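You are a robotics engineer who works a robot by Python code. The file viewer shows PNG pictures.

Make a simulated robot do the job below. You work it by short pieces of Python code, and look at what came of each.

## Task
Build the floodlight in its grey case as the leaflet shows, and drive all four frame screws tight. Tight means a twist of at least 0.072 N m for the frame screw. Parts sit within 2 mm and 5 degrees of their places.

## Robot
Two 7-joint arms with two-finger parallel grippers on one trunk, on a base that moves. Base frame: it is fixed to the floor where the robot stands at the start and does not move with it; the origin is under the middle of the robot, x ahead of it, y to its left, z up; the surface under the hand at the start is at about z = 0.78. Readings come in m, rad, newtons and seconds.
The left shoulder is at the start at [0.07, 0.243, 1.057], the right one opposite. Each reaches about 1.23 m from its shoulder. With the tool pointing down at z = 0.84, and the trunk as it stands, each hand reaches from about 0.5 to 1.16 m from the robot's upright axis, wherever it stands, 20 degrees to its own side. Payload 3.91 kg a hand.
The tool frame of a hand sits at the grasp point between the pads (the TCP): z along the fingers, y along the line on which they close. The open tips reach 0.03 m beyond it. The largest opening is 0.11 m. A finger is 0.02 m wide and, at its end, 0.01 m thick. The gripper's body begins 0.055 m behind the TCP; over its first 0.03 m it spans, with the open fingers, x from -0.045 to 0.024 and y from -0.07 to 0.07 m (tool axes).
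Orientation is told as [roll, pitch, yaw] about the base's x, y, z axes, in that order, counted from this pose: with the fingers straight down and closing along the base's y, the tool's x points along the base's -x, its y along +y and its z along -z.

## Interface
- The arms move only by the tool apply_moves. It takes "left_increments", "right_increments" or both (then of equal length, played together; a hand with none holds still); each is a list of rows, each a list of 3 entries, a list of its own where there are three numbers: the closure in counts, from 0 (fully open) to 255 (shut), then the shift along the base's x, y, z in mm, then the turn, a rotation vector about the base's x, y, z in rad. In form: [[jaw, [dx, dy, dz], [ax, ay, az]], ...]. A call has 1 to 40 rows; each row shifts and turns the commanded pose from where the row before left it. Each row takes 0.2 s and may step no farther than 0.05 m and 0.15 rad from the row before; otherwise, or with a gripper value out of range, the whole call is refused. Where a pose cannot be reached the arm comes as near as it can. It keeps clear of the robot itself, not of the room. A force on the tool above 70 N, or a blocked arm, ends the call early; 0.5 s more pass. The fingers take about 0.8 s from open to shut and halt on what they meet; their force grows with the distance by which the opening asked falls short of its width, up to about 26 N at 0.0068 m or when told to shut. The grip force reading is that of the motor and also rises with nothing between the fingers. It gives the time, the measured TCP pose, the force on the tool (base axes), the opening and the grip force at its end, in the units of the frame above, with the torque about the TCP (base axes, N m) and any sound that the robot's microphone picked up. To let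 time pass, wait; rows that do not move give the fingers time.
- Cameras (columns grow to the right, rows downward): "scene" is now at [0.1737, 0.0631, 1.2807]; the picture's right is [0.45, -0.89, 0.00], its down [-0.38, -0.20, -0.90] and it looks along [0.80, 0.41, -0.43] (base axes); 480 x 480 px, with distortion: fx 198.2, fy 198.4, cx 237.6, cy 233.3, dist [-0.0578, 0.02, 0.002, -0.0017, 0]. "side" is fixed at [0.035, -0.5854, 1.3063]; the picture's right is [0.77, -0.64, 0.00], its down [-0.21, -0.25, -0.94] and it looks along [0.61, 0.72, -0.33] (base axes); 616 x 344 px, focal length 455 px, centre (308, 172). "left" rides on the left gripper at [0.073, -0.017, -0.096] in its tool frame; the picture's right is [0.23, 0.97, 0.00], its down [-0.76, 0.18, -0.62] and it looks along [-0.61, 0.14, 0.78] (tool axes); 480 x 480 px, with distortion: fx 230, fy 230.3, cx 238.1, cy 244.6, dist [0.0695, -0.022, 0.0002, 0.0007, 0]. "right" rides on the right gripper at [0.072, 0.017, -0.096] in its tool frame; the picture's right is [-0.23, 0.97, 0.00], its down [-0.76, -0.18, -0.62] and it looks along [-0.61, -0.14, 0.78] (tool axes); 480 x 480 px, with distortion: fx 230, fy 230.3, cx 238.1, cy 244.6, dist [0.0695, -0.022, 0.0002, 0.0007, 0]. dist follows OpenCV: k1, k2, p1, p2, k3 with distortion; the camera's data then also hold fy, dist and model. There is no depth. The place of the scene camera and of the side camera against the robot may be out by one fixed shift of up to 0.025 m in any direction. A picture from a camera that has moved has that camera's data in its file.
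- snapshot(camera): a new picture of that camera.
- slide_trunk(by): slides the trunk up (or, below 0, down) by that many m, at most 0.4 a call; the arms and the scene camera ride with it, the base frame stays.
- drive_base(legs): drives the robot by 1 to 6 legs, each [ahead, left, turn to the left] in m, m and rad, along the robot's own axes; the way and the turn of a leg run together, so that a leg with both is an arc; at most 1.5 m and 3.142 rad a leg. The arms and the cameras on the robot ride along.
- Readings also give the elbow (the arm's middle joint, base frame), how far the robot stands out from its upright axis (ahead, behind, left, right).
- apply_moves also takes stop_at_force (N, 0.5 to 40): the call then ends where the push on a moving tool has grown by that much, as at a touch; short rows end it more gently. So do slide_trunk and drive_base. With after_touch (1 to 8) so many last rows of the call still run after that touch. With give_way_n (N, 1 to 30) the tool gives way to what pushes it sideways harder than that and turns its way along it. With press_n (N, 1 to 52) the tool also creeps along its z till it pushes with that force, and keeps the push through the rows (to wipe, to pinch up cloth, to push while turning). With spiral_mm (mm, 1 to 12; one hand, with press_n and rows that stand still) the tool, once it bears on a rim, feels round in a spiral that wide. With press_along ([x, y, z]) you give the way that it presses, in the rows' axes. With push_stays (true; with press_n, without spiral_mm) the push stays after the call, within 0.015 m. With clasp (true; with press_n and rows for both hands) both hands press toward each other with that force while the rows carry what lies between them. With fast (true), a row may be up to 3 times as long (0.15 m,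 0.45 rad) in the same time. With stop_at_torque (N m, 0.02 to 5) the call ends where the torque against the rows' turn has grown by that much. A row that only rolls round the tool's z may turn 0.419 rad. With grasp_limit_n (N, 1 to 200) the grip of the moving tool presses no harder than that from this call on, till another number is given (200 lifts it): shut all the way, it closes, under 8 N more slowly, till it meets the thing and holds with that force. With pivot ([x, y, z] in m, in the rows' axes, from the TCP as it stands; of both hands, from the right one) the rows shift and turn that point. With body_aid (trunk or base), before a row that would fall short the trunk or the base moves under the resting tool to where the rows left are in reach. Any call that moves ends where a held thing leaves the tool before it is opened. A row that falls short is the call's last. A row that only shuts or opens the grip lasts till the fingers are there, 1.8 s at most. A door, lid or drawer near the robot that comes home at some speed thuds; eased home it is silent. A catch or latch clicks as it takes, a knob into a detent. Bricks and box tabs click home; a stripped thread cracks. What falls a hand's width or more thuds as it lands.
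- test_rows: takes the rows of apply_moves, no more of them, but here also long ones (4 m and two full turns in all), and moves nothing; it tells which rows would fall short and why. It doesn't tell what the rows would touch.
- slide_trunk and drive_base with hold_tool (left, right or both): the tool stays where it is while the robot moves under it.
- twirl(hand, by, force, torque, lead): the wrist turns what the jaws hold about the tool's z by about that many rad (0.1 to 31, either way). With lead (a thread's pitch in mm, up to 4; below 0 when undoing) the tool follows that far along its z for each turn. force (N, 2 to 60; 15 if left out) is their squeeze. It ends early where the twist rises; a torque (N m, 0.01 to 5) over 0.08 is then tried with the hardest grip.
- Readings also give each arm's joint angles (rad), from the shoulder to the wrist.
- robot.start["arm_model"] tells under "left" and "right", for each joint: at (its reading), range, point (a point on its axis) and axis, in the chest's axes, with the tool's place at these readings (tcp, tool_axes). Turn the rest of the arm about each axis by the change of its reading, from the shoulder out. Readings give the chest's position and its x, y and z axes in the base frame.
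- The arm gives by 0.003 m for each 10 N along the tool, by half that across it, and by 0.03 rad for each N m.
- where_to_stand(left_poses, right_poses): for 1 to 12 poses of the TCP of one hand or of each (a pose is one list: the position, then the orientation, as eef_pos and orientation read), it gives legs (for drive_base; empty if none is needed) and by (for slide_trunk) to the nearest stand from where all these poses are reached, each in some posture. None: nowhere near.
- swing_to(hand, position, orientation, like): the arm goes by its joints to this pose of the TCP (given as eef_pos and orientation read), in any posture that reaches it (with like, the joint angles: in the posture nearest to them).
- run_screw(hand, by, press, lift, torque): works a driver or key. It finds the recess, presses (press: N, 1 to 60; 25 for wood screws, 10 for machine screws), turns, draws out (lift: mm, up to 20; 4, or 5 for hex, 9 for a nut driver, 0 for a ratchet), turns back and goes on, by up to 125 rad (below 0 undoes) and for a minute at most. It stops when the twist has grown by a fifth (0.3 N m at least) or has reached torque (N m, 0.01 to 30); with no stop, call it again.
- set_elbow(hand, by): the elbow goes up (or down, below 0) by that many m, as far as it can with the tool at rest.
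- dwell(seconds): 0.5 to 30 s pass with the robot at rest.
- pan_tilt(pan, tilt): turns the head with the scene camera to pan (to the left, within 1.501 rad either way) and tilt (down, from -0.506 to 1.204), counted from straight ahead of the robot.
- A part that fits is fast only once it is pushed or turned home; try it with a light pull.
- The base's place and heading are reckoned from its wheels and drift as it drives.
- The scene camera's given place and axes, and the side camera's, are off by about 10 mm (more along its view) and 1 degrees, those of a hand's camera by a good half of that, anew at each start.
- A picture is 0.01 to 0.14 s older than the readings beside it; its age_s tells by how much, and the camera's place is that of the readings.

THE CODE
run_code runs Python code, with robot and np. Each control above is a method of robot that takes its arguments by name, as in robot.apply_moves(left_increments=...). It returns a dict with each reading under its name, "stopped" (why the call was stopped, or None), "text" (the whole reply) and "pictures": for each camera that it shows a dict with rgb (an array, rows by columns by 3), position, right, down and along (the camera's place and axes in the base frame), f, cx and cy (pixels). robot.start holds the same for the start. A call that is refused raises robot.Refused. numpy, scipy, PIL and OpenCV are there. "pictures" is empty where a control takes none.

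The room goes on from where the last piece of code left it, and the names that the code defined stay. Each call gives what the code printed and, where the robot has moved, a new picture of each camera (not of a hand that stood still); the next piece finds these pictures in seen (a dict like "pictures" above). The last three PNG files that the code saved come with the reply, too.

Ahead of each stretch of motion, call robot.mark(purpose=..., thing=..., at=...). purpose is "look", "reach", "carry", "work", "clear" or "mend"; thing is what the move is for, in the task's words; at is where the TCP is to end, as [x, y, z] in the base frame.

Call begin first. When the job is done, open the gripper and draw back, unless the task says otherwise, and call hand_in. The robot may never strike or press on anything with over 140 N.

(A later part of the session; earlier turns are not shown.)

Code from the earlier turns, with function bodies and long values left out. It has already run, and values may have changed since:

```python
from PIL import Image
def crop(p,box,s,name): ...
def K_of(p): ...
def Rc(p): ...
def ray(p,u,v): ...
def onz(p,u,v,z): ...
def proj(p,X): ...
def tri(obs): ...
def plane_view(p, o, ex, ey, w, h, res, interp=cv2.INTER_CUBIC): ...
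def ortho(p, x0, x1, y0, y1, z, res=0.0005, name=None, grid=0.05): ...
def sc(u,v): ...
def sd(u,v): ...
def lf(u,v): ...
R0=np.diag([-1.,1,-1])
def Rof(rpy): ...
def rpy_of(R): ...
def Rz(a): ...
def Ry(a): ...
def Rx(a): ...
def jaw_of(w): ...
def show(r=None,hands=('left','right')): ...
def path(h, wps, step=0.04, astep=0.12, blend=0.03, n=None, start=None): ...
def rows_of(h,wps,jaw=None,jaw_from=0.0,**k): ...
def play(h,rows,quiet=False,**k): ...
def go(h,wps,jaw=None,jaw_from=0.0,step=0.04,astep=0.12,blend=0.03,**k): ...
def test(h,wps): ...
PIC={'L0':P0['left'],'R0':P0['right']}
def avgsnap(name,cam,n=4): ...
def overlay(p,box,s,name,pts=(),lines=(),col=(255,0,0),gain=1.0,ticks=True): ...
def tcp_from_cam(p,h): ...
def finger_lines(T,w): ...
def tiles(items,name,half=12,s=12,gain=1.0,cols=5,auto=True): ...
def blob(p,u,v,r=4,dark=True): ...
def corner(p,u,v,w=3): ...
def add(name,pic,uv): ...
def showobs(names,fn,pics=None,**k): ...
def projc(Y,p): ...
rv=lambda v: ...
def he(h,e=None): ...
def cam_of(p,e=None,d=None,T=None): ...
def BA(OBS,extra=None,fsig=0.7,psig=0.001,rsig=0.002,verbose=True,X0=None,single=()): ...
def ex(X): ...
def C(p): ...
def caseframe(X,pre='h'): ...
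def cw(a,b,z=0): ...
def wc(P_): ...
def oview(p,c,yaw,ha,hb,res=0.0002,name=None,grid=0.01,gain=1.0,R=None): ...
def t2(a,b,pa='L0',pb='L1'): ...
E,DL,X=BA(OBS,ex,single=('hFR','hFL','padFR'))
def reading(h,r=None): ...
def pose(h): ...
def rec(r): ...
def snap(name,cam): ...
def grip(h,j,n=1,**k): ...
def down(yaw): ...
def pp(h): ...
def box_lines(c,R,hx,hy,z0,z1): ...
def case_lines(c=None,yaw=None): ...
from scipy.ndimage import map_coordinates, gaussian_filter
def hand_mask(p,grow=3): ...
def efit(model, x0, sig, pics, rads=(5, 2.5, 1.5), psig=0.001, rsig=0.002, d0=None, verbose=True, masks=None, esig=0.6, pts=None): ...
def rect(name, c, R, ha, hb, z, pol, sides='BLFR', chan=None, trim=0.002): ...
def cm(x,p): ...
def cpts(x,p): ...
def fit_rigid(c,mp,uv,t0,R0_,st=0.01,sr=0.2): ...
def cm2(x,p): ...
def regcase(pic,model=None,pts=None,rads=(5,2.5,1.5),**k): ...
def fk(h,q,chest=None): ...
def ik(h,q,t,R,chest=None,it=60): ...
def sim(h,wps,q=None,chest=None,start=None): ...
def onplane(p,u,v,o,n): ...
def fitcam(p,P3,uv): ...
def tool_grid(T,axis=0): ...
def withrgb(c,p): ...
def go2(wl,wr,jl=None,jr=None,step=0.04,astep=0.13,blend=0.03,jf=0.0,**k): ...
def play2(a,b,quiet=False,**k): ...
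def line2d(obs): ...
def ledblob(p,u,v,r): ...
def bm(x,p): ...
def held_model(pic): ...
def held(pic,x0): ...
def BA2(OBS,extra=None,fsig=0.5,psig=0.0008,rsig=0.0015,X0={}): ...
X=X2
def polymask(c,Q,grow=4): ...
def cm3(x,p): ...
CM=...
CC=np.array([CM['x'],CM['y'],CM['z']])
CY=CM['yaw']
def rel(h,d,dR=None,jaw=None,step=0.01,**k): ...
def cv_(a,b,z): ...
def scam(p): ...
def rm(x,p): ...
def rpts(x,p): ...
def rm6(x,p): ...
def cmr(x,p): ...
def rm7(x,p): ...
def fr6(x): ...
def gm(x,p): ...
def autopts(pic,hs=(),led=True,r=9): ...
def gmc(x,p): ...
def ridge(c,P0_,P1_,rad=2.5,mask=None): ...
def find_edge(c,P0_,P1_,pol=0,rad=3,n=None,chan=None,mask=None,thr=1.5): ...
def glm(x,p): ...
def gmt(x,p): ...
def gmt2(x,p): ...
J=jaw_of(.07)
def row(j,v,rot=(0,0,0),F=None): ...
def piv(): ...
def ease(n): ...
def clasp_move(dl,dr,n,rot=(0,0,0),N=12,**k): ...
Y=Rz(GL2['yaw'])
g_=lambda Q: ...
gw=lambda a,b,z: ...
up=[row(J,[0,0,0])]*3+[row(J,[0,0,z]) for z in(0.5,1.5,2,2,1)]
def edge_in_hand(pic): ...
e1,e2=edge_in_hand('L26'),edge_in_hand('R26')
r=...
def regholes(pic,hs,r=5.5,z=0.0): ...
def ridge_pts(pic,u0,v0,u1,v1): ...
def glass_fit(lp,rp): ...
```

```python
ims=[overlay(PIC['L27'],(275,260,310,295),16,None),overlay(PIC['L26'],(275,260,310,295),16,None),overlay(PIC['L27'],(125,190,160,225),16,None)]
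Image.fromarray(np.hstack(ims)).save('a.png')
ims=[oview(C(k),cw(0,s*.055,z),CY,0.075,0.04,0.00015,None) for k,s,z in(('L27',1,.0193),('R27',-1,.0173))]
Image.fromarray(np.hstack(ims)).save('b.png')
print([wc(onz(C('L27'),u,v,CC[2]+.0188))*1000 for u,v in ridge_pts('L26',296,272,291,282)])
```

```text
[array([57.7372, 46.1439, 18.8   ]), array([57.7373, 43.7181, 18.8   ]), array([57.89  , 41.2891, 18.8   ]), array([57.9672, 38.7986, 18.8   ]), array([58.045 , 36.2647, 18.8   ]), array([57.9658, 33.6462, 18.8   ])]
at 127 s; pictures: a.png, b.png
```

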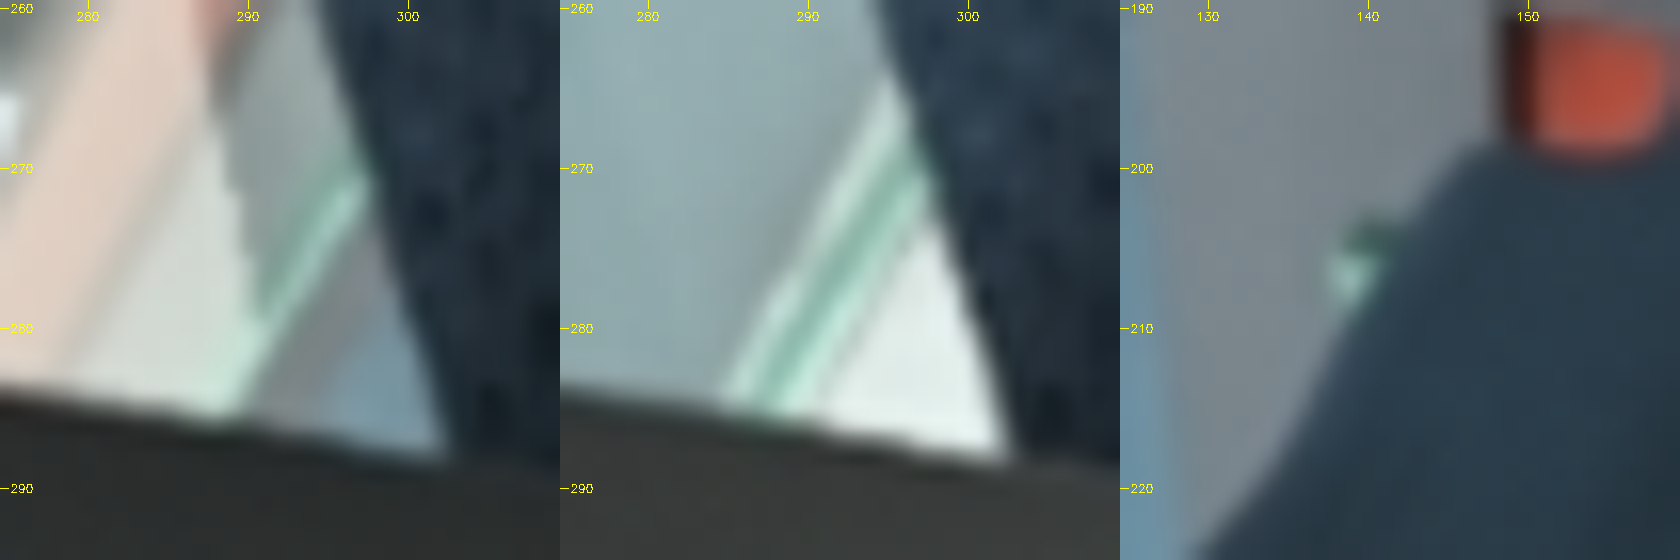

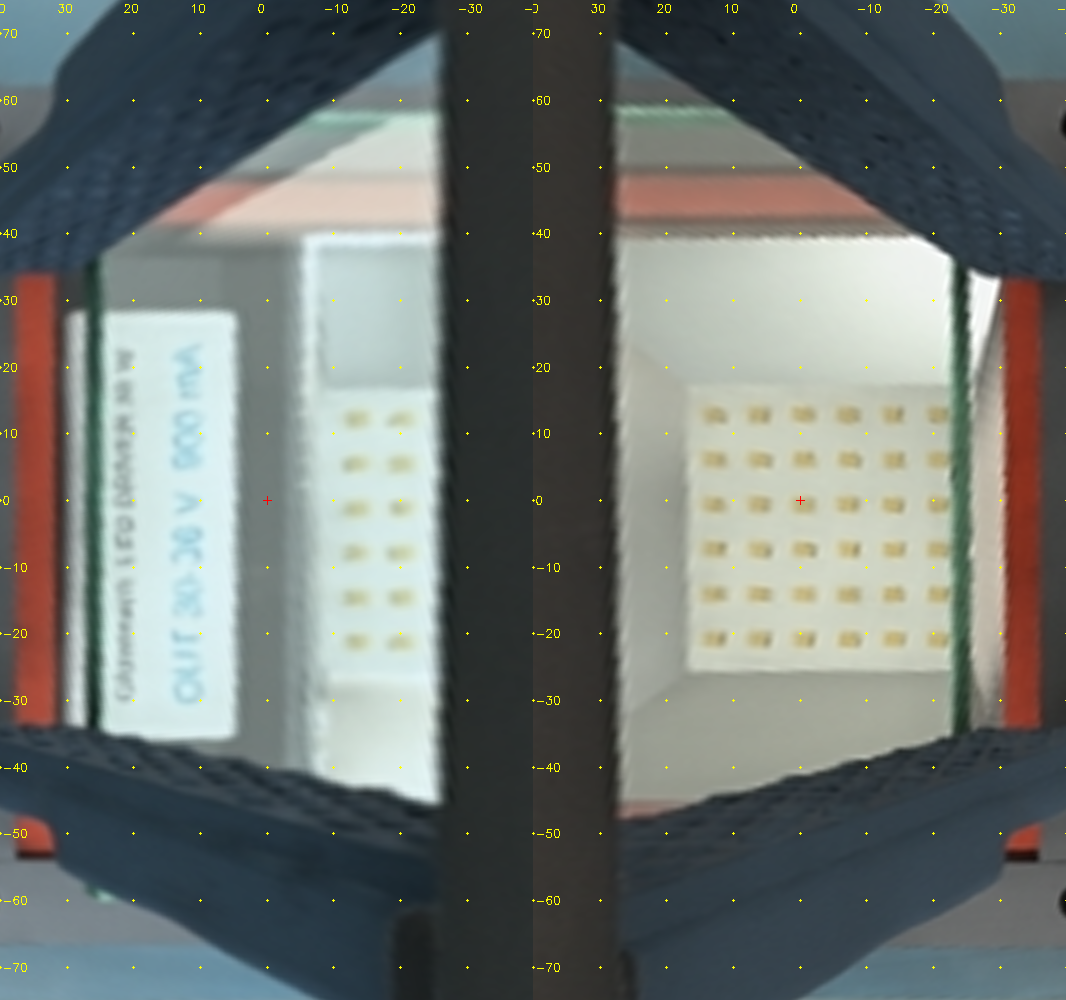

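```python
def glass_fit(lp,rp):
    regholes(lp,[(1,1),(-1,1)]);regholes(rp,[(1,-1),(-1,-1)]);res={}
    for k,zt,pts in((lp,.0236,ridge_pts('L26',296,272,291,282)),(rp,.024,ridge_pts(rp,181,273,185.5,281))):
        T=C(k)['T'];e=wc(T[0]+T[1]@[-.0103,0,zt]);B=np.array([wc(onz(C(k),u,v,CC[2]+e[2])) for u,v in pts])
        print(k,'edge',(e*1000).round(2),'back ridge',(B.mean(0)*1000).round(2),(B[:,0].std()*1000).round(2));res[k]=(e,B.mean(0))
    fl=wc(onz(C(lp),138.6,206.3,CC[2]+res[lp][0][2]))
    al=(res[lp][1][0]+fl[0])/2;ar=res[rp][1][0]-.05865;b=(res[lp][0][1]+res[rp][0][1])/2
    print('glass a left %.2f right %.2f b %.2f'%(al*1e3,ar*1e3,b*1e3));return al,ar,b
r=clasp_move(cv_(0.95,-0.7,-10.6)*1000,cv_(0.35,-0.7,-9.3)*1000,5,N=12)
avgsnap('L28','left',3);avgsnap('R28','right',3);al,ar,gb=glass_fit('L28','R28')
Image.fromarray(np.vstack([overlay(C(k),(110,170,370,290),6,None) for k in('L28','R28')])).save('a.png')
```

```text
t 128.4 stopped: None
  left [0.5091, 0.7728, 0.8622] [-0.001, -0.056, -1.499] F [-1.7, 10.8, -1.2] T [0.31, -0.05, 0.01] w 0.0702 g 0.7 q [1.609, 0.782, -1.616, 2.105, 1.583, -1.485, -0.15]
  right [0.5207, 0.5922, 0.8625] [-0.003, -0.049, 1.64] F [1.8, -10.8, 0.7] T [-0.3, 0.03, 0.06] w 0.0694 g 0.1 q [1.761, 0.67, -1.791, 2.039, -1.482, 1.365, 2.817]
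   left joints allow a turn about the tool's z of [2.793, -3.142]
   right joints allow a turn about the tool's z of [0.175, -5.76]
L28 [ 0.1 -0.1 -0.1 -0.   0.1  0.1] h11 [ 0. -0.] | h-11 [-0.  0.]

TCP in case [ 1.34 91.19 31.47] [ 0.0004 -0.0535 -1.4999] yaw-CY -1.5701
R28 [ 0.2 -0.5 -0.7  0.  -0.8  1.3] h1-1 [0.  0.1] | h-1-1 [-0.  -0.1]

TCP in case [  0.32 -89.49  33.04] [-0.0052 -0.0449  1.6422] yaw-CY 1.5720
L28 edge [ 1.36 79.64  8.46] back ridge [57.92 40.41  8.46] 0.12
R28 edge [  0.43 -78.13   9.52] back ridge [ 57.88 -35.84   9.52] 0.09
glass a left -0.87 right -0.77 b 0.76
at 128 s; pictures: scene, right, left, side, a.png
```

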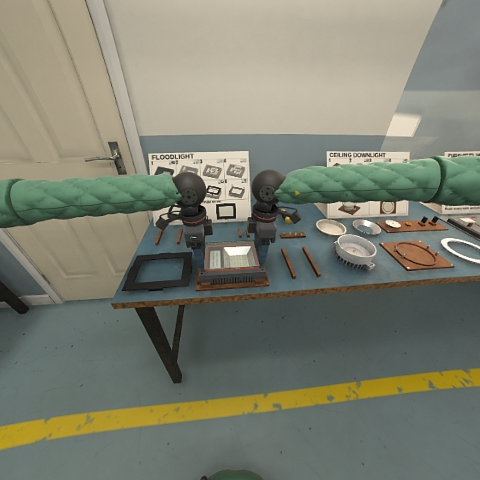

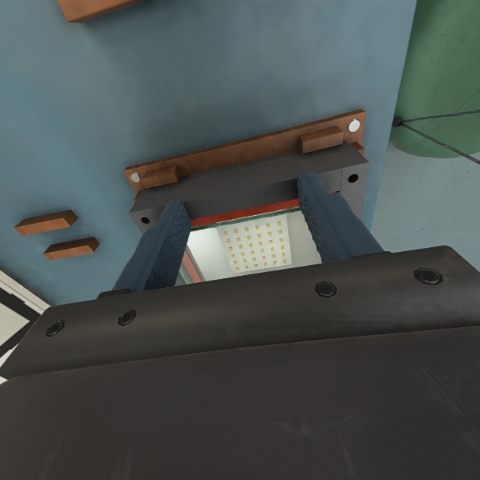

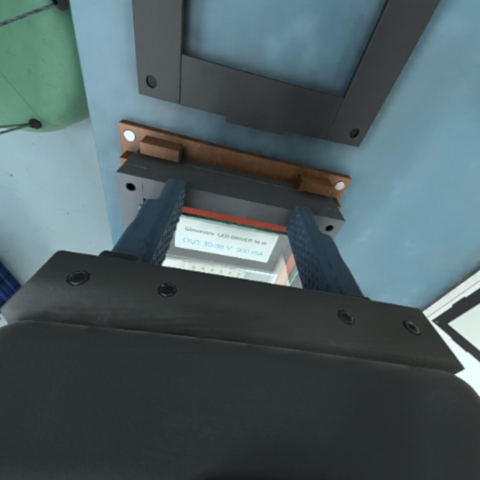

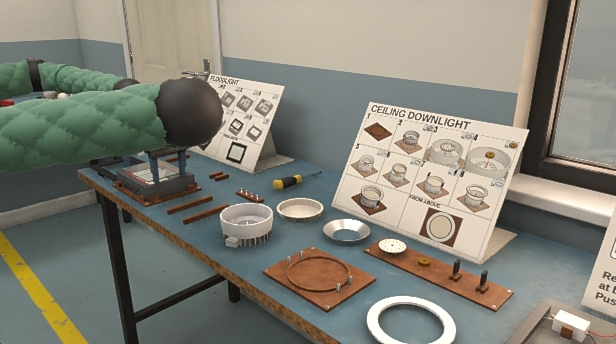

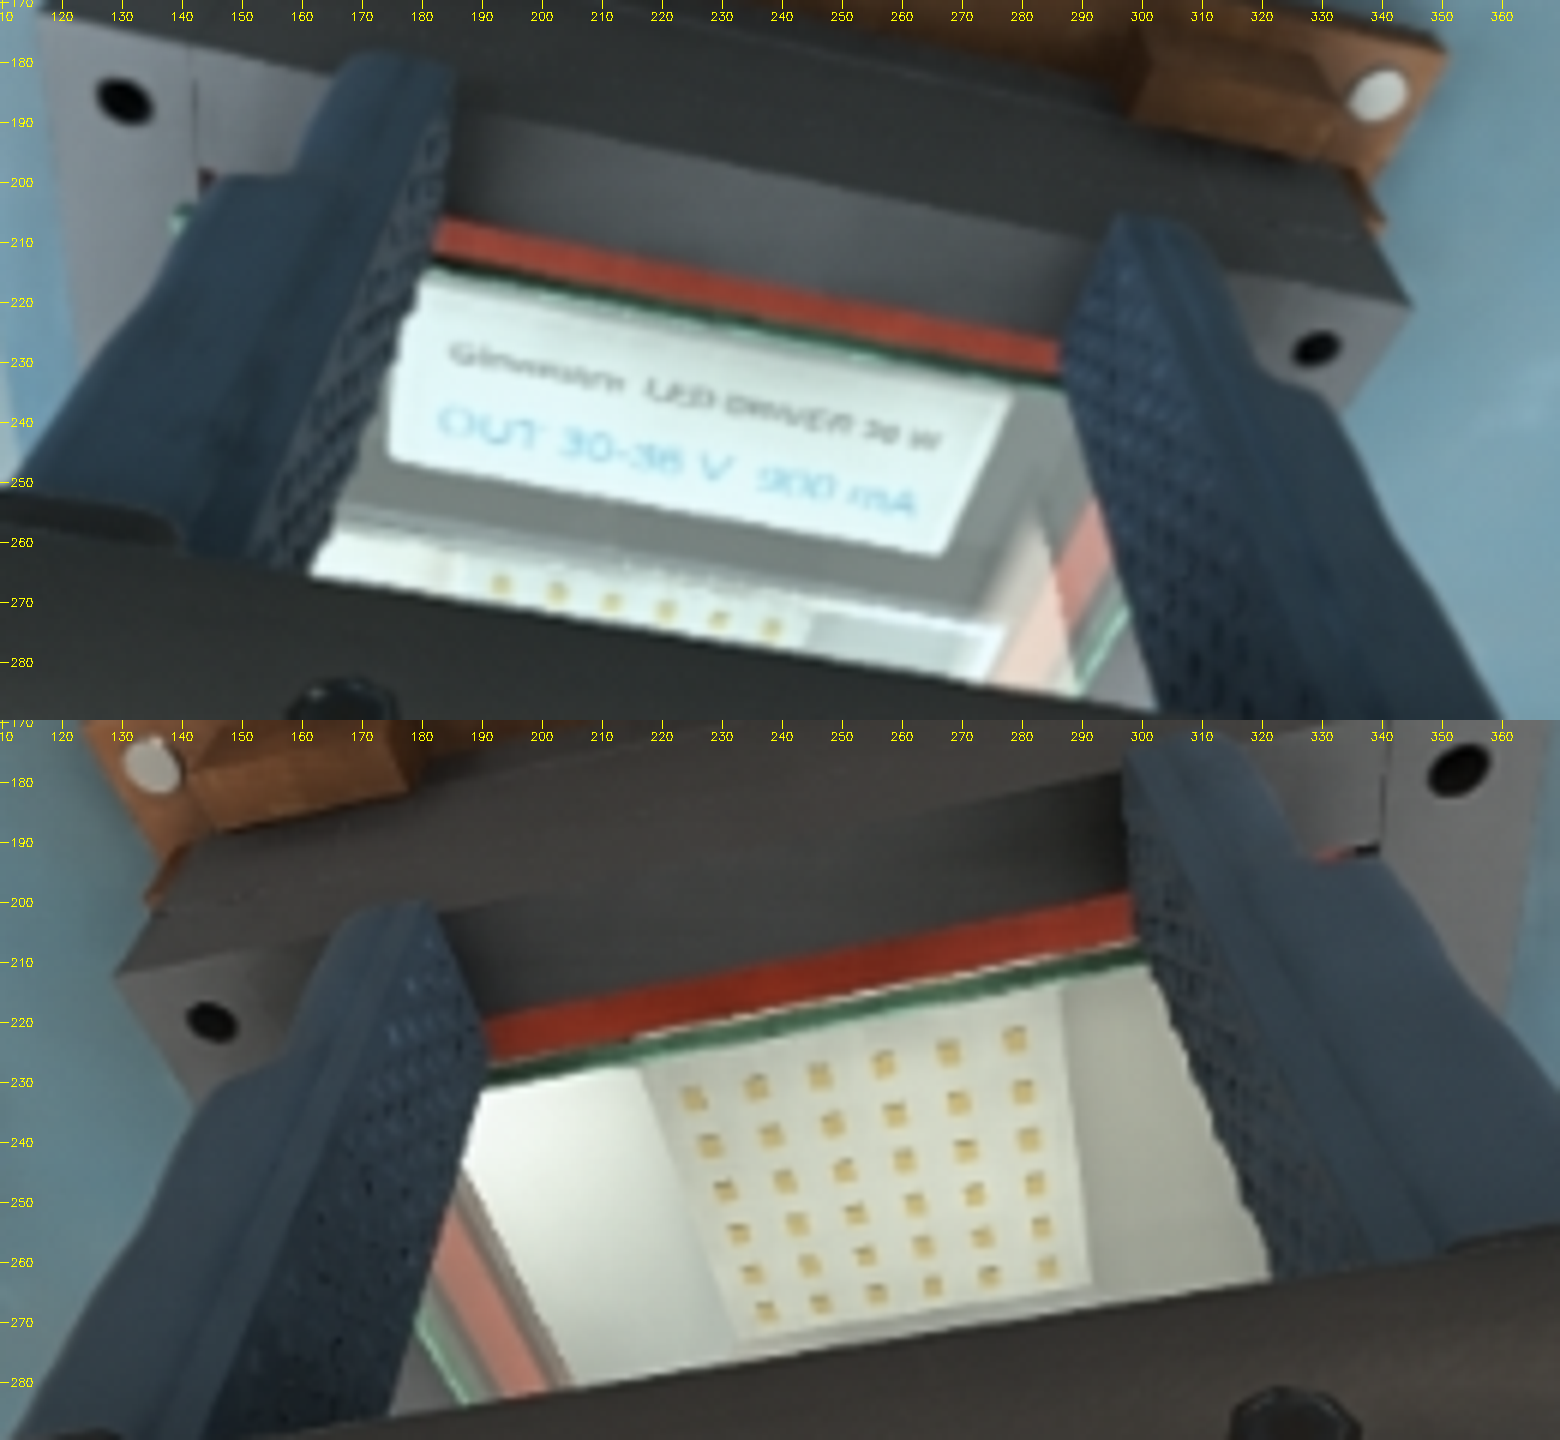

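```python
r=clasp_move(cv_(0.85,-0.7,-0.3)*1000,cv_(0.8,-0.7,-1.7)*1000,3,N=8)
avgsnap('L29','left',2);avgsnap('R29','right',2);al,ar,gb=glass_fit('L29','R29')
if abs(al)<.0005 and abs(ar)<.0005 and abs(gb)<.0011:
    robot.mark(purpose='clear',thing='glass',at=list(cw(0,-0.093,0.032)))
    r=play2([row(J,cv_(0,0.6,0)*1000)]*5,[row(J,cv_(0,-0.6,0)*1000)]*5)
    avgsnap('L30','left',2);avgsnap('R30','right',2)
    Image.fromarray(np.vstack([overlay(C(k),(110,170,370,290),6,None) for k in('L30','R30')])).save('a.png')
```

```text
t 129.4 stopped: None
  left [0.5105, 0.7721, 0.862] [-0.001, -0.057, -1.499] F [-1.0, 8.6, 0.9] T [0.18, 0.11, 0.0] w 0.0702 g 0.4 q [1.607, 0.78, -1.614, 2.101, 1.583, -1.482, -0.154]
  right [0.5216, 0.59, 0.8614] [-0.003, -0.051, 1.641] F [-0.6, -9.5, 0.0] T [-0.27, -0.12, 0.03] w 0.0694 g 0.1 q [1.758, 0.672, -1.791, 2.037, -1.484, 1.361, 2.813]
   left joints allow a turn about the tool's z of [2.793, -3.142]
   right joints allow a turn about the tool's z of [0.175, -5.76]
L29 [ 0.5  0.7 -0.7  0.   0.2  0.4] h11 [ 0. -0.] | h-11 [-0.  0.]

TCP in case [ 2.16 90.36 31.1 ] [-0.0008 -0.0574 -1.5013] yaw-CY -1.5715
R29 [ 0.6  0.2 -0.2  0.1 -0.8  1.2] h1-1 [0.  0.1] | h-1-1 [-0.  -0.1]

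TCP in case [  0.9  -90.52  31.06] [-0.004  -0.0496  1.6409] yaw-CY 1.5707
L29 edge [ 2.14 78.72  8.13] back ridge [58.69 39.31  8.13] 0.13
R29 edge [  1.   -79.04   7.6 ] back ridge [ 58.76 -36.73   7.6 ] 0.07
glass a left -0.10 right 0.11 b -0.16
t 130.7 stopped: None
  left [0.5116, 0.7717, 0.8605] [0.0, -0.067, -1.502] F [0.0, -0.2, 1.0] T [0.01, 0.0, -0.01] w 0.0701 g 0.0 q [1.606, 0.784, -1.613, 2.101, 1.583, -1.477, -0.157]
  right [0.522, 0.5897, 0.8616] [-0.004, -0.057, 1.641] F [0.3, -0.6, -0.4] T [-0.03, 0.02, 0.01] w 0.0694 g 0.0 q [1.754, 0.677, -1.789, 2.037, -1.482, 1.358, 2.81]
   left joints allow a turn about the tool's z of [2.793, -3.142]
   right joints allow a turn about the tool's z of [0.175, -5.76]
at 131 s; pictures: scene, side, a.png
```

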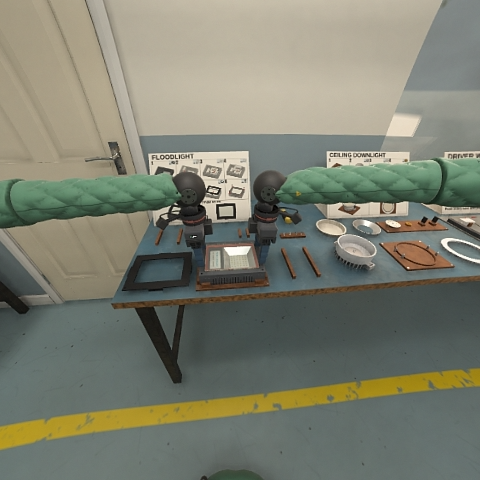

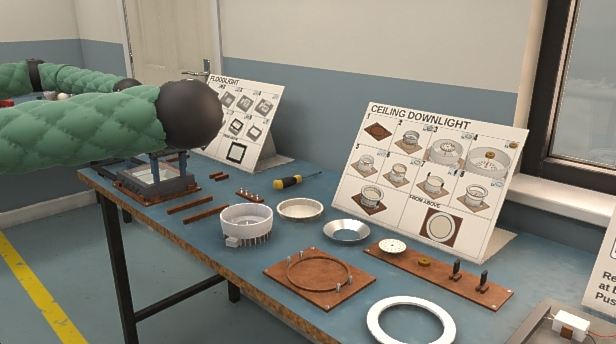

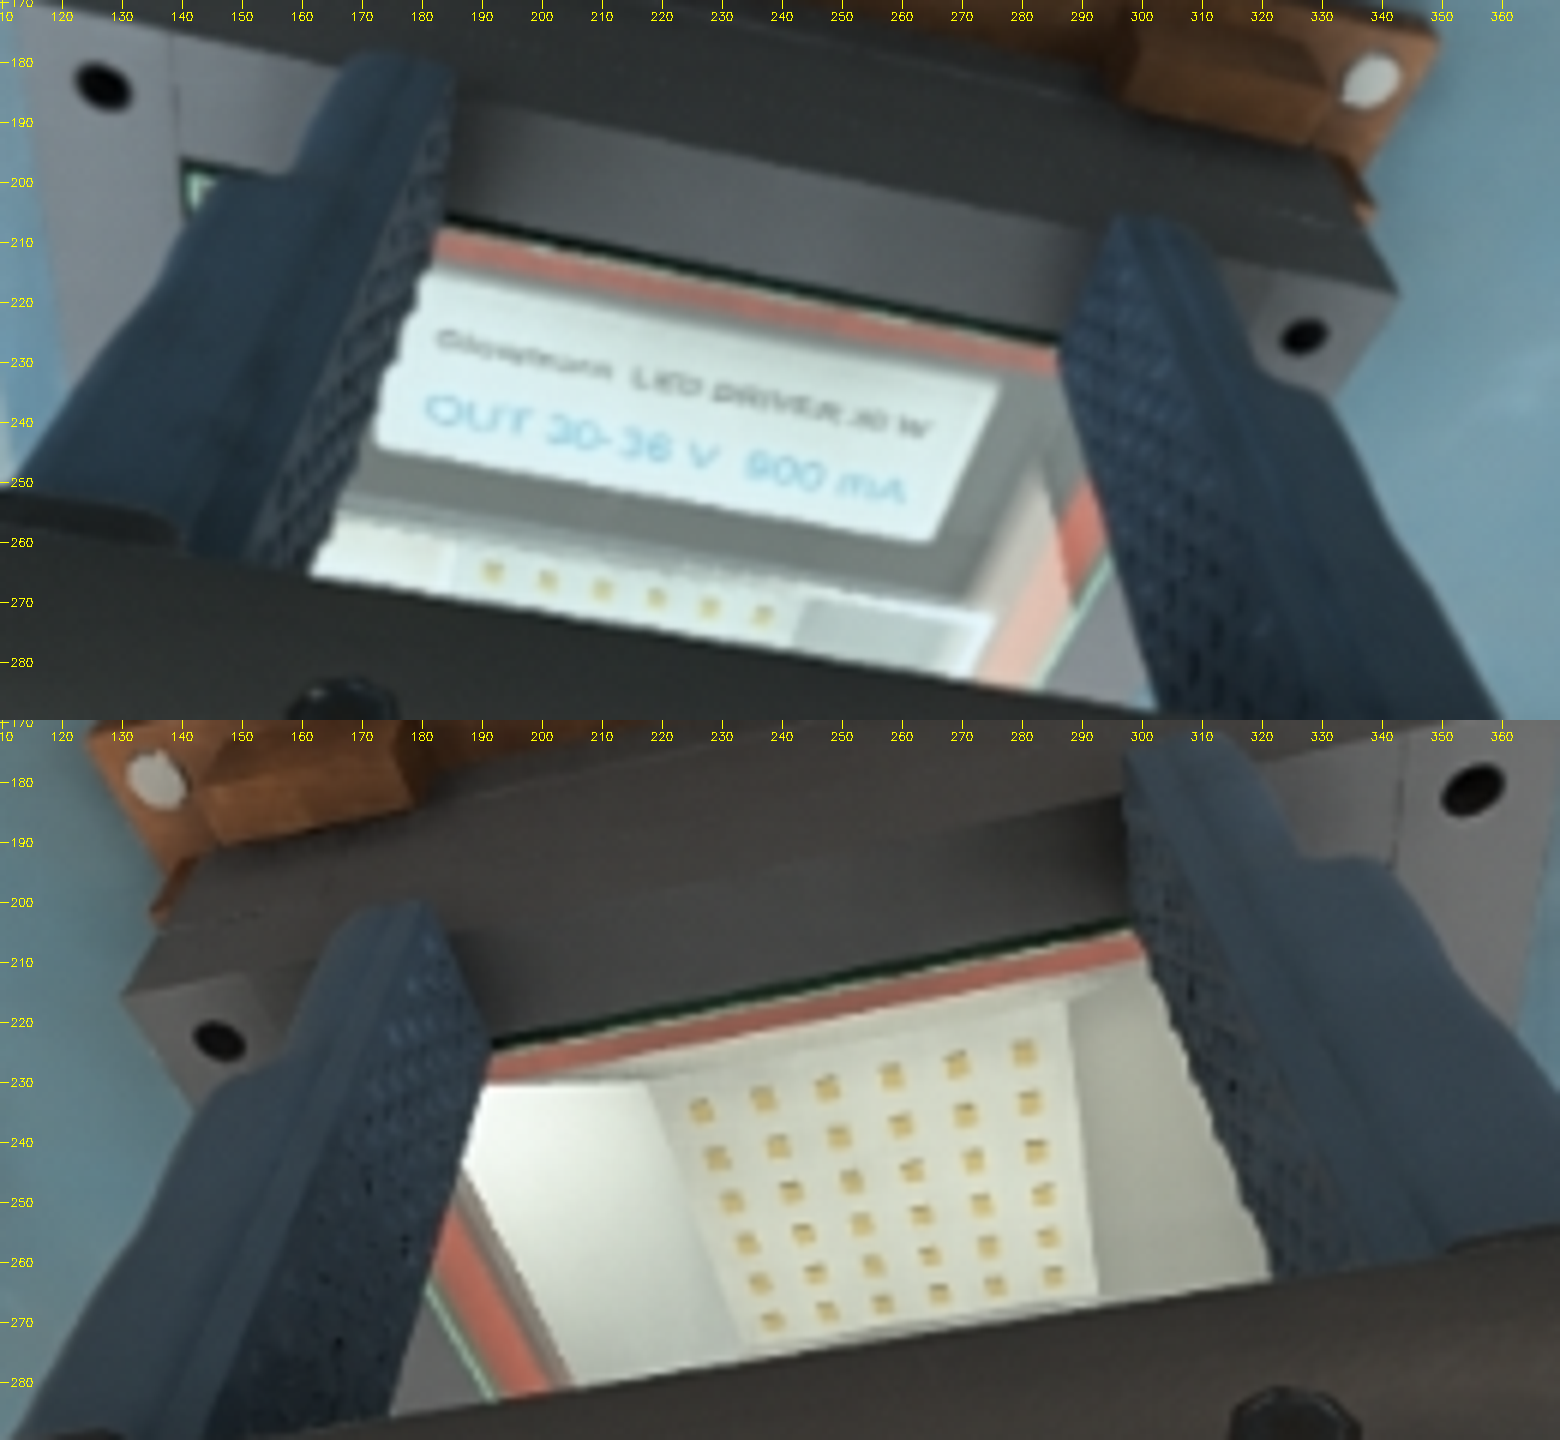

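```python
regholes('L30',[(1,1),(-1,1)]);regholes('R30',[(1,-1),(-1,-1)])
def glc(x,p): return rect('g',cw(x['a'],x['b'],x['z']),Rz(CY)@rv([x['rx'],x['ry'],x['rz']]),.0586,.0787,0,2,'BL' if p[0]=='L' else 'BR')
def glp(x,p): return [('FL',cw(x['a'],x['b'],x['z'])+Rz(CY)@rv([x['rx'],x['ry'],x['rz']])@[-.0586,.0787,0],(142,199.5))] if p=='L30' else []
efit(glc,dict(a=0,b=0,z=0,rx=0,ry=0,rz=0),dict(a=.001,b=.001,z=.003,rx=.03,ry=.03,rz=.01),['L30','R30'],psig=None,rads=(1.5,1.2),pts=glp)
def frm(x,p):
    c,R=fr6(x);cam=R.T@(PIC[p]['position']-c)
    # only edges whose side face is hidden from this camera
    so=''.join(s for s,v in zip('BLFR',(cam[0]<x['oa'],cam[1]<x['ob'],cam[0]>-x['oa'],cam[1]>-x['ob'])) if v)
    si=''.join(s for s,v in zip('BLFR',(cam[0]>x['ia'],cam[1]>x['ib'],cam[0]<-x['ia'],cam[1]<-x['ib'])) if v)
    o=[]
    for s in rect('o',c,R,x['oa'],x['ob'],0,-1,so): o+=[(s[0]+'1',s[1],s[1]+(s[2]-s[1])*.33,-1),(s[0]+'2',s[1]+(s[2]-s[1])*.67,s[2],-1)]
    return o+rect('i',c,R,x['ia'],x['ib'],0,1,si)
c0_=(X['frhFR']+X['frhBL'])/2
FM=dict(x=c0_[0],y=c0_[1],z=.789,yaw=.089,rx=0,ry=0,oa=.075,ob=.095,ia=.0515,ib=.0715)
FM,d=efit(frm,FM,{k:0.01 for k in FM if k not in('rx','ry')},['L0','L1','L8','L9','L10','L27','L21'],rads=(3,2,1.5),psig=0.0007,rsig=0.001)
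cf,Rf=fr6(FM)
ims=[oview(cam_of(k,None,d[k]),cf,0,0.088,0.108,0.00028,None,R=Rf,gain=1.7) for k in('L0','L1','L10','L27')]
Image.fromarray(np.vstack([np.hstack(ims[:2]),np.hstack(ims[2:])])).save('a.png')
Image.fromarray(np.hstack([overlay(PIC['L18'],(0,0,80,160),6,None,gain=1.8),overlay(PIC['L21'],(0,0,80,160),6,None,gain=1.8),overlay(PIC['L8'],(255,120,335,280),6,None,gain=1.8)])).save('b.png')
Image.fromarray(np.hstack([overlay(PIC['R22'],(265,30,315,85),14,None),overlay(PIC['R25'],(258,15,308,70),14,None)])).save('c.png')
```

```text
L30 [0.  0.7 0.4 0.  0.1 0.1] h11 [ 0. -0.] | h-11 [-0.  0.]

TCP in case [ 3.28 90.51 31.72] [ 0.0021 -0.0654 -1.5003] yaw-CY -1.5705
R30 [ 1.6 -0.3 -0.7  0.1 -1.1  1.6] h1-1 [0.  0.1] | h-1-1 [-0.  -0.1]

TCP in case [  1.13 -91.34  31.06] [-0.0038 -0.0586  1.6419] yaw-CY 1.5717
L30 [0.  0.7 0.4 0.  0.1 0.1] gB:3 -0.04~0.15 | gL:17 -0.04~0.07 | FL [0. 0.]
R30 [ 1.6 -0.3 -0.7  0.1 -1.1  1.6] gB:2 0.15~0.06 | gR:18 -0.01~0.11
a=0.59(0.23)  b=-0.12(0.44)  z=1.00(0.12)  rx=-0.42(7.90)  ry=-0.66(4.14)  rz=0.61(2.56)
L0 [-0.6  1.1  0.6  0.9  0.   0.5] oB2:20 -0.12~0.11 | oL1:16 -0.01~0.04 | oL2:16 0.06~0.06 | iF:37 -0.12~0.13 | iR:21 0.14~0.06
L1 [ 0.3 -0.9 -0.  -0.5 -0.2  0.1] oB1:20 0.00~0.11 | oB2:20 -0.00~0.08 | oL1:16 0.03~0.05 | oF2:2 -0.20~0.00 | iR:32 -0.00~0.12
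L8 [-0.5 -0.3  0.3  0.   0.1  0. ] oL1:12 -0.00~0.08 | oF1:16 0.00~0.03 | oF2:20 0.00~0.07 | iB:20 0.11~0.07 | iR:28 -0.01~0.16
L9 [-0.3  0.1 -0.7  0.2 -0.4  0.2] oF2:20 0.01~0.09 | oR1:16 0.00~0.05 | oR2:16 -0.00~0.12 | iB:32 -0.00~0.11
L10 [ 0.6 -0.4  0.4 -0.2  0.   0. ] oF2:17 -0.00~0.10 | oR1:16 -0.01~0.04 | oR2:16 -0.00~0.07 | iB:25 0.01~0.10
L27 [ 0.4 -0.1 -0.4 -0.1 -0.2 -0.2] oB1:20 -0.02~0.09 | oF2:12 0.05~0.15 | oR1:16 0.00~0.08 | oR2:15 -0.13~0.22
L21 [-0.   0.5 -0.2  0.  -0.  -0.1] oR2:9 0.02~0.08
x=500.11(0.33)  y=905.65(0.41)  z=788.44(0.79)  yaw=89.50(0.90)  oa=75.08(0.31)  ob=95.86(0.57)  ia=50.11(0.21)  ib=69.20(0.32)
at 131 s; pictures: a.png, b.png, c.png
```

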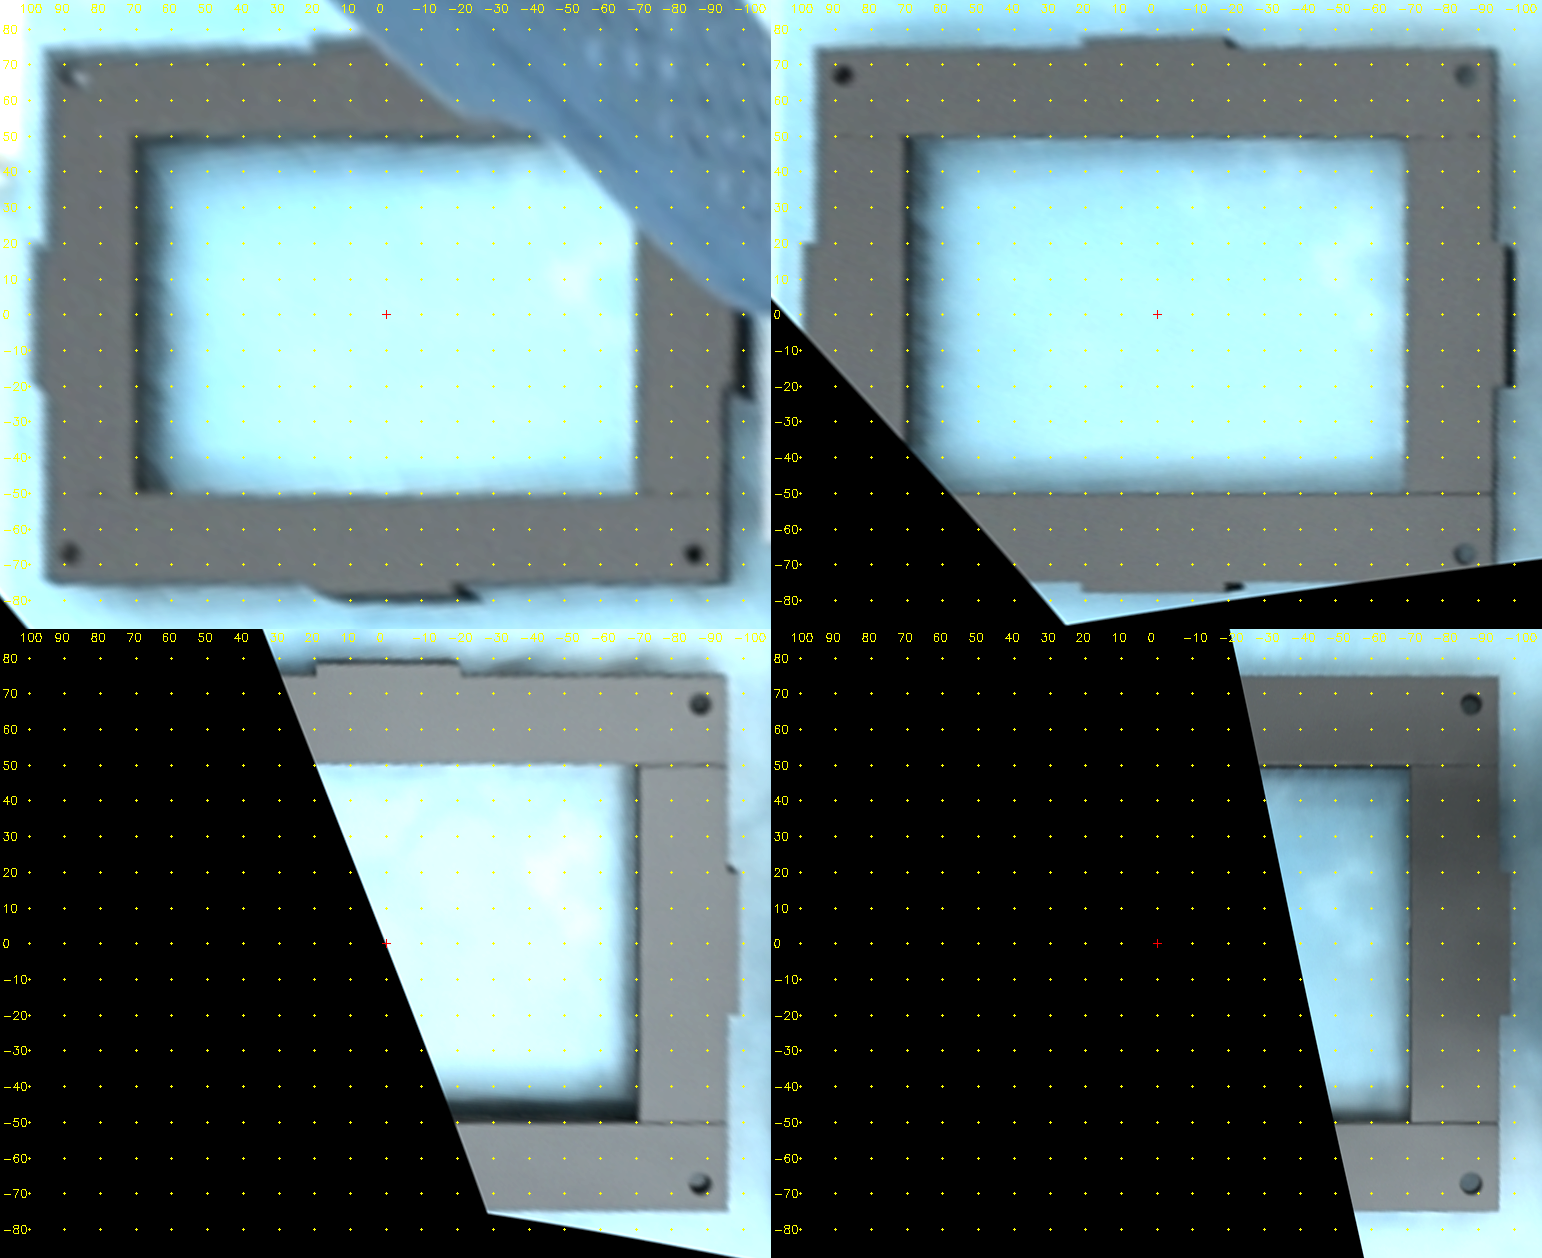

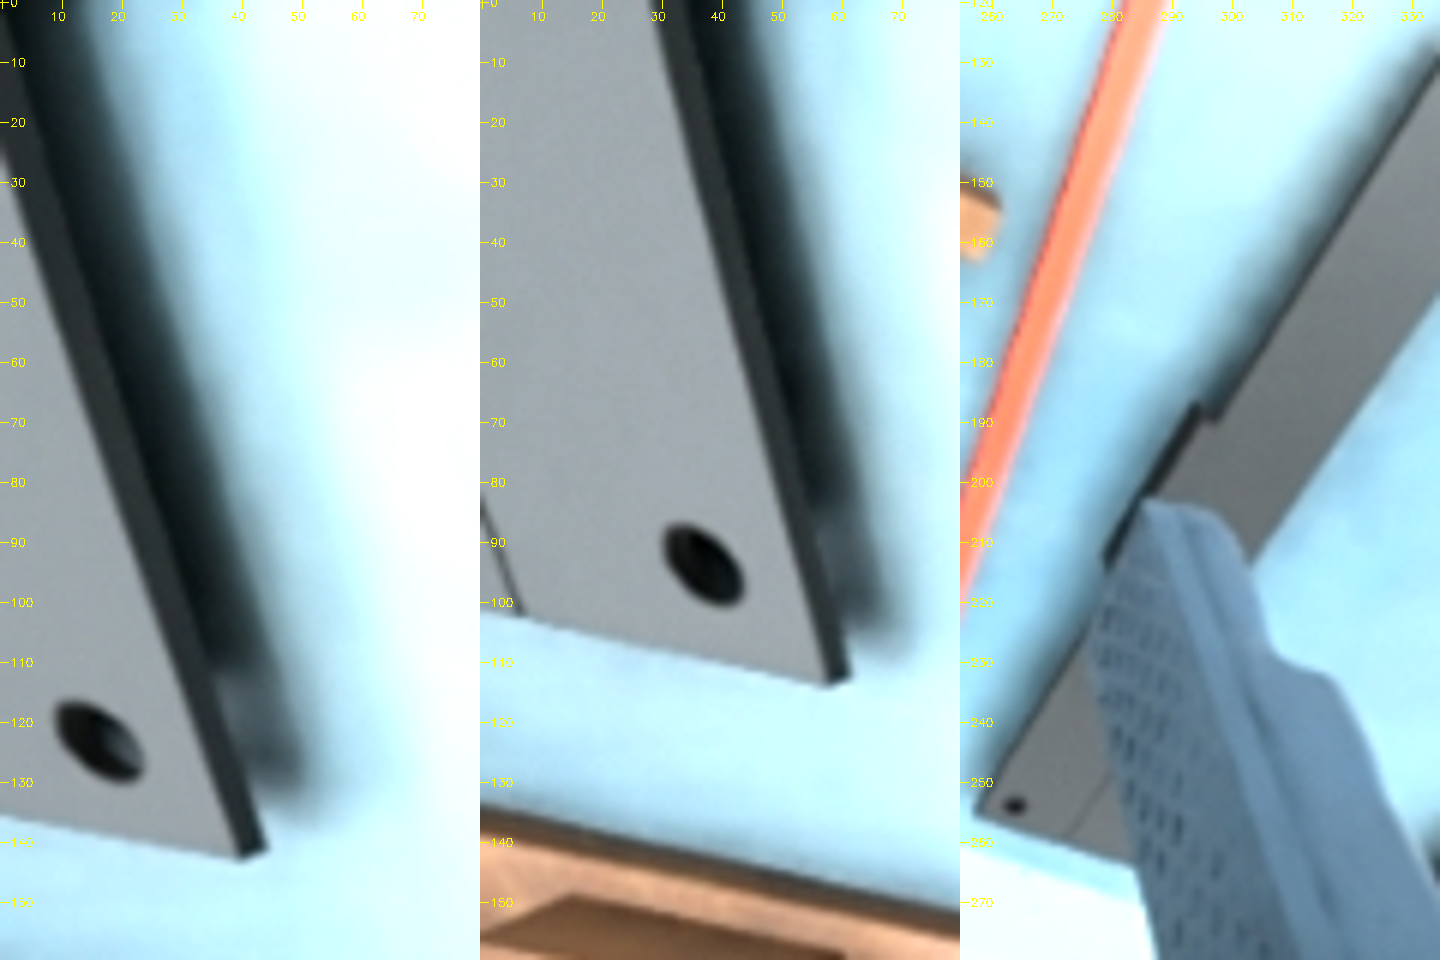

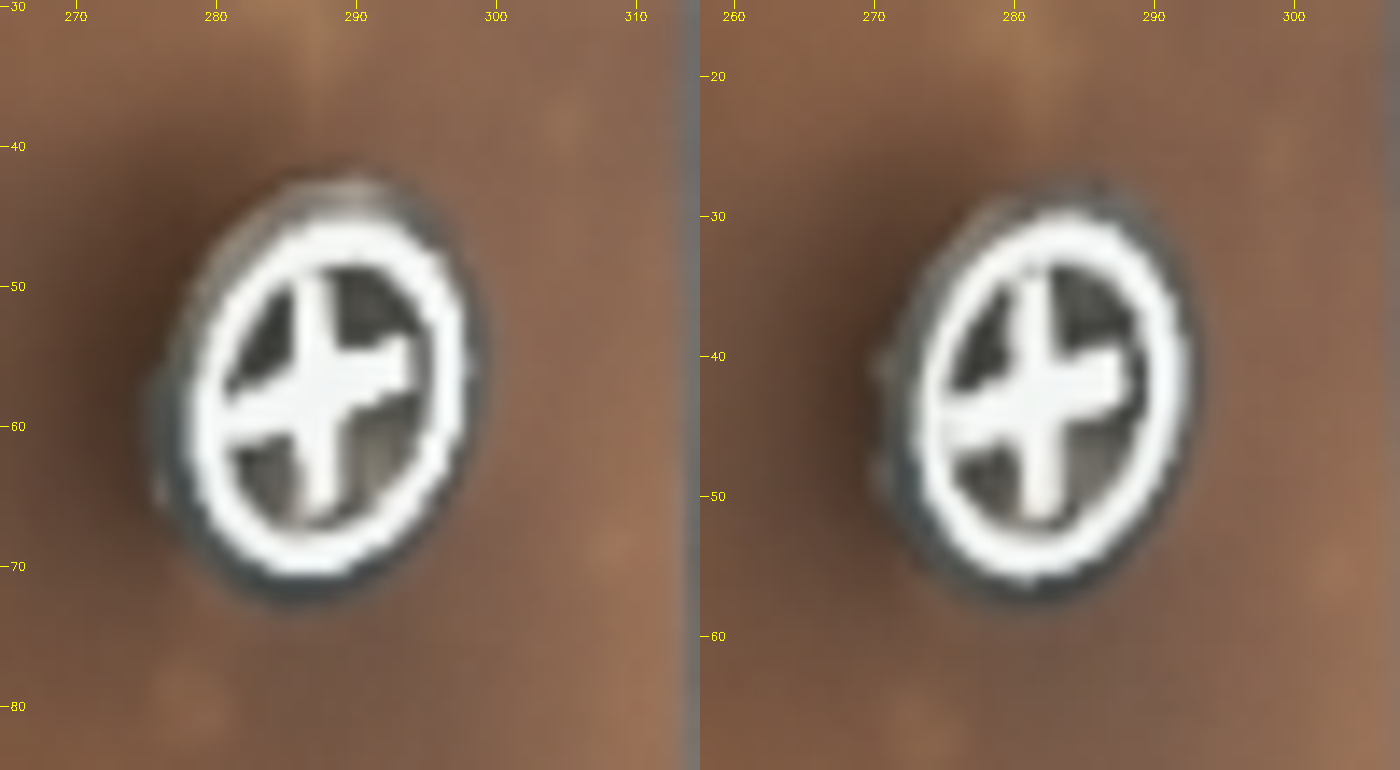

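```python
FM.update(oa=.075,ob=.095,ia=.05,ib=.07)
FM,d=efit(frm,FM,dict(x=.01,y=.01,z=.01,yaw=.01),['L0','L1','L8','L9','L10','L27','L21'],rads=(2.5,1.5),psig=0.0008,rsig=0.001,verbose=False);print(FM)
cf,Rf=fr6(FM);G=cf+Rf@[.064,0,.026];Rg=Rf@Rz(-np.pi/2)@R0
robot.mark(purpose='reach',thing='frame',at=list(G))
tl,_=pose('left');tr,_=pose('right')
r=go2([(tl+[0,0.006,0.03],None),(G+[0,-0.02,0.065],Rg),(G+[0,0,0.014],None)],[(tr+[0,-0.006,0.03],None),(X['s4']+[-0.01,0.01,0.085],down(CY+np.pi/2+0.15)),(X['s4']+[0,0,0.045],None)],jl=jaw_of(.045),jr=jaw_of(.02),jf=0.2,step=0.03,blend=0.02)
avgsnap('L31','left',3);avgsnap('R31','right',3)
FM,d=efit(frm,FM,dict(x=.01,y=.01,z=.01,yaw=.01),['L0','L1','L8','L9','L10','L27','L21','L31'],rads=(4,2.5,1.5),psig=0.0008,rsig=0.001);DL['L31']=d['L31']
cf,Rf=fr6(FM);T=C('L31')['T'];print(Rf.T@(T[0]-cf),rpy_of(T[1]),FM['yaw']-np.pi/2)
overlay(C('L31'),(0,0,480,310),3.2,'a.png',lines=[s[1:3] for s in frm(FM,'L31')],col=(0,255,0));overlay(C('R31'),(120,20,360,260),4.5,'b.png',pts=[X['s%d'%i] for i in(1,2,3,4)]);
```

```text
{'x': np.float64(0.5002088515147124), 'y': np.float64(0.9054890793767005), 'z': np.float64(0.7888391698503595), 'yaw': np.float64(0.08943290141665766), 'rx': 0, 'ry': 0, 'oa': 0.075, 'ob': 0.095, 'ia': 0.05, 'ib': 0.07}
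t 134.1 stopped: None
  left [0.5635, 0.9109, 0.8276] [-0.005, -0.003, -1.487] F [0.3, -0.3, 0.1] T [-0.01, 0.0, -0.02] w 0.0449 g 0.0 q [1.576, 0.962, -1.644, 2.007, 1.541, -1.504, -0.414]
  right [0.679, 0.4734, 0.8423] [0.001, -0.002, 1.79] F [1.0, 0.0, 0.3] T [-0.01, 0.01, -0.05] w 0.0196 g 0.1 q [1.714, 0.702, -1.805, 1.677, -1.484, 1.414, 2.279]
   left joints allow a turn about the tool's z of [2.443, -3.316]
   right joints allow a turn about the tool's z of [0.698, -5.236]
L0 [-0.3  0.6  0.7  0.7 -0.2  0.1] oB2:20 -0.12~0.11 | oL1:16 -0.00~0.05 | oL2:16 0.00~0.05 | iF:37 -0.00~0.13 | iR:20 -0.00~0.08
L1 [ 0.6 -1.7  0.  -0.5 -0.3  0. ] oB1:20 0.01~0.12 | oB2:20 -0.05~0.11 | oL1:16 -0.01~0.05 | oF2:2 -0.23~0.06 | iR:31 -0.01~0.13
L8 [-0.5 -1.2  0.4 -0.2  0.   0.2] oL1:12 -0.14~0.07 | oF1:16 -0.01~0.06 | oF2:20 -0.01~0.08 | iB:20 0.07~0.07 | iR:27 -0.12~0.18
L9 [-0.4  0.4 -0.8  0.3 -0.2 -0. ] oF2:20 0.00~0.08 | oR1:16 -0.00~0.06 | oR2:16 0.00~0.12 | iB:32 0.01~0.10
L10 [ 0.5 -0.   0.5 -0.   0.  -0.2] oF2:17 -0.01~0.10 | oR1:16 0.01~0.05 | oR2:16 0.01~0.08 | iB:24 0.01~0.13
L27 [ 0.5  0.4 -0.2  0.  -0.2 -0.4] oB1:20 0.01~0.09 | oF2:12 0.04~0.14 | oR1:16 0.11~0.08 | oR2:15 -0.12~0.23
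L21 [-0.1  0.8 -0.3  0.1 -0.1 -0.2] oR2:8 -0.00~0.14
L31 [-0.3  0.7 -0.4 -0.1 -0.1  0.5] oB1:11 -0.10~0.05 | oB2:5 0.93~0.49 | oF2:10 0.00~0.07 | iL:27 0.01~0.10
x=500.27(0.32)  y=905.39(0.30)  z=788.90(0.35)  yaw=89.07(0.78)
[0.0643 0.0002 0.0386] [-0.0048 -0.0019 -1.4886] -1.4817230775724415
at 134 s; pictures: scene, right, left, side, a.png, b.png
```

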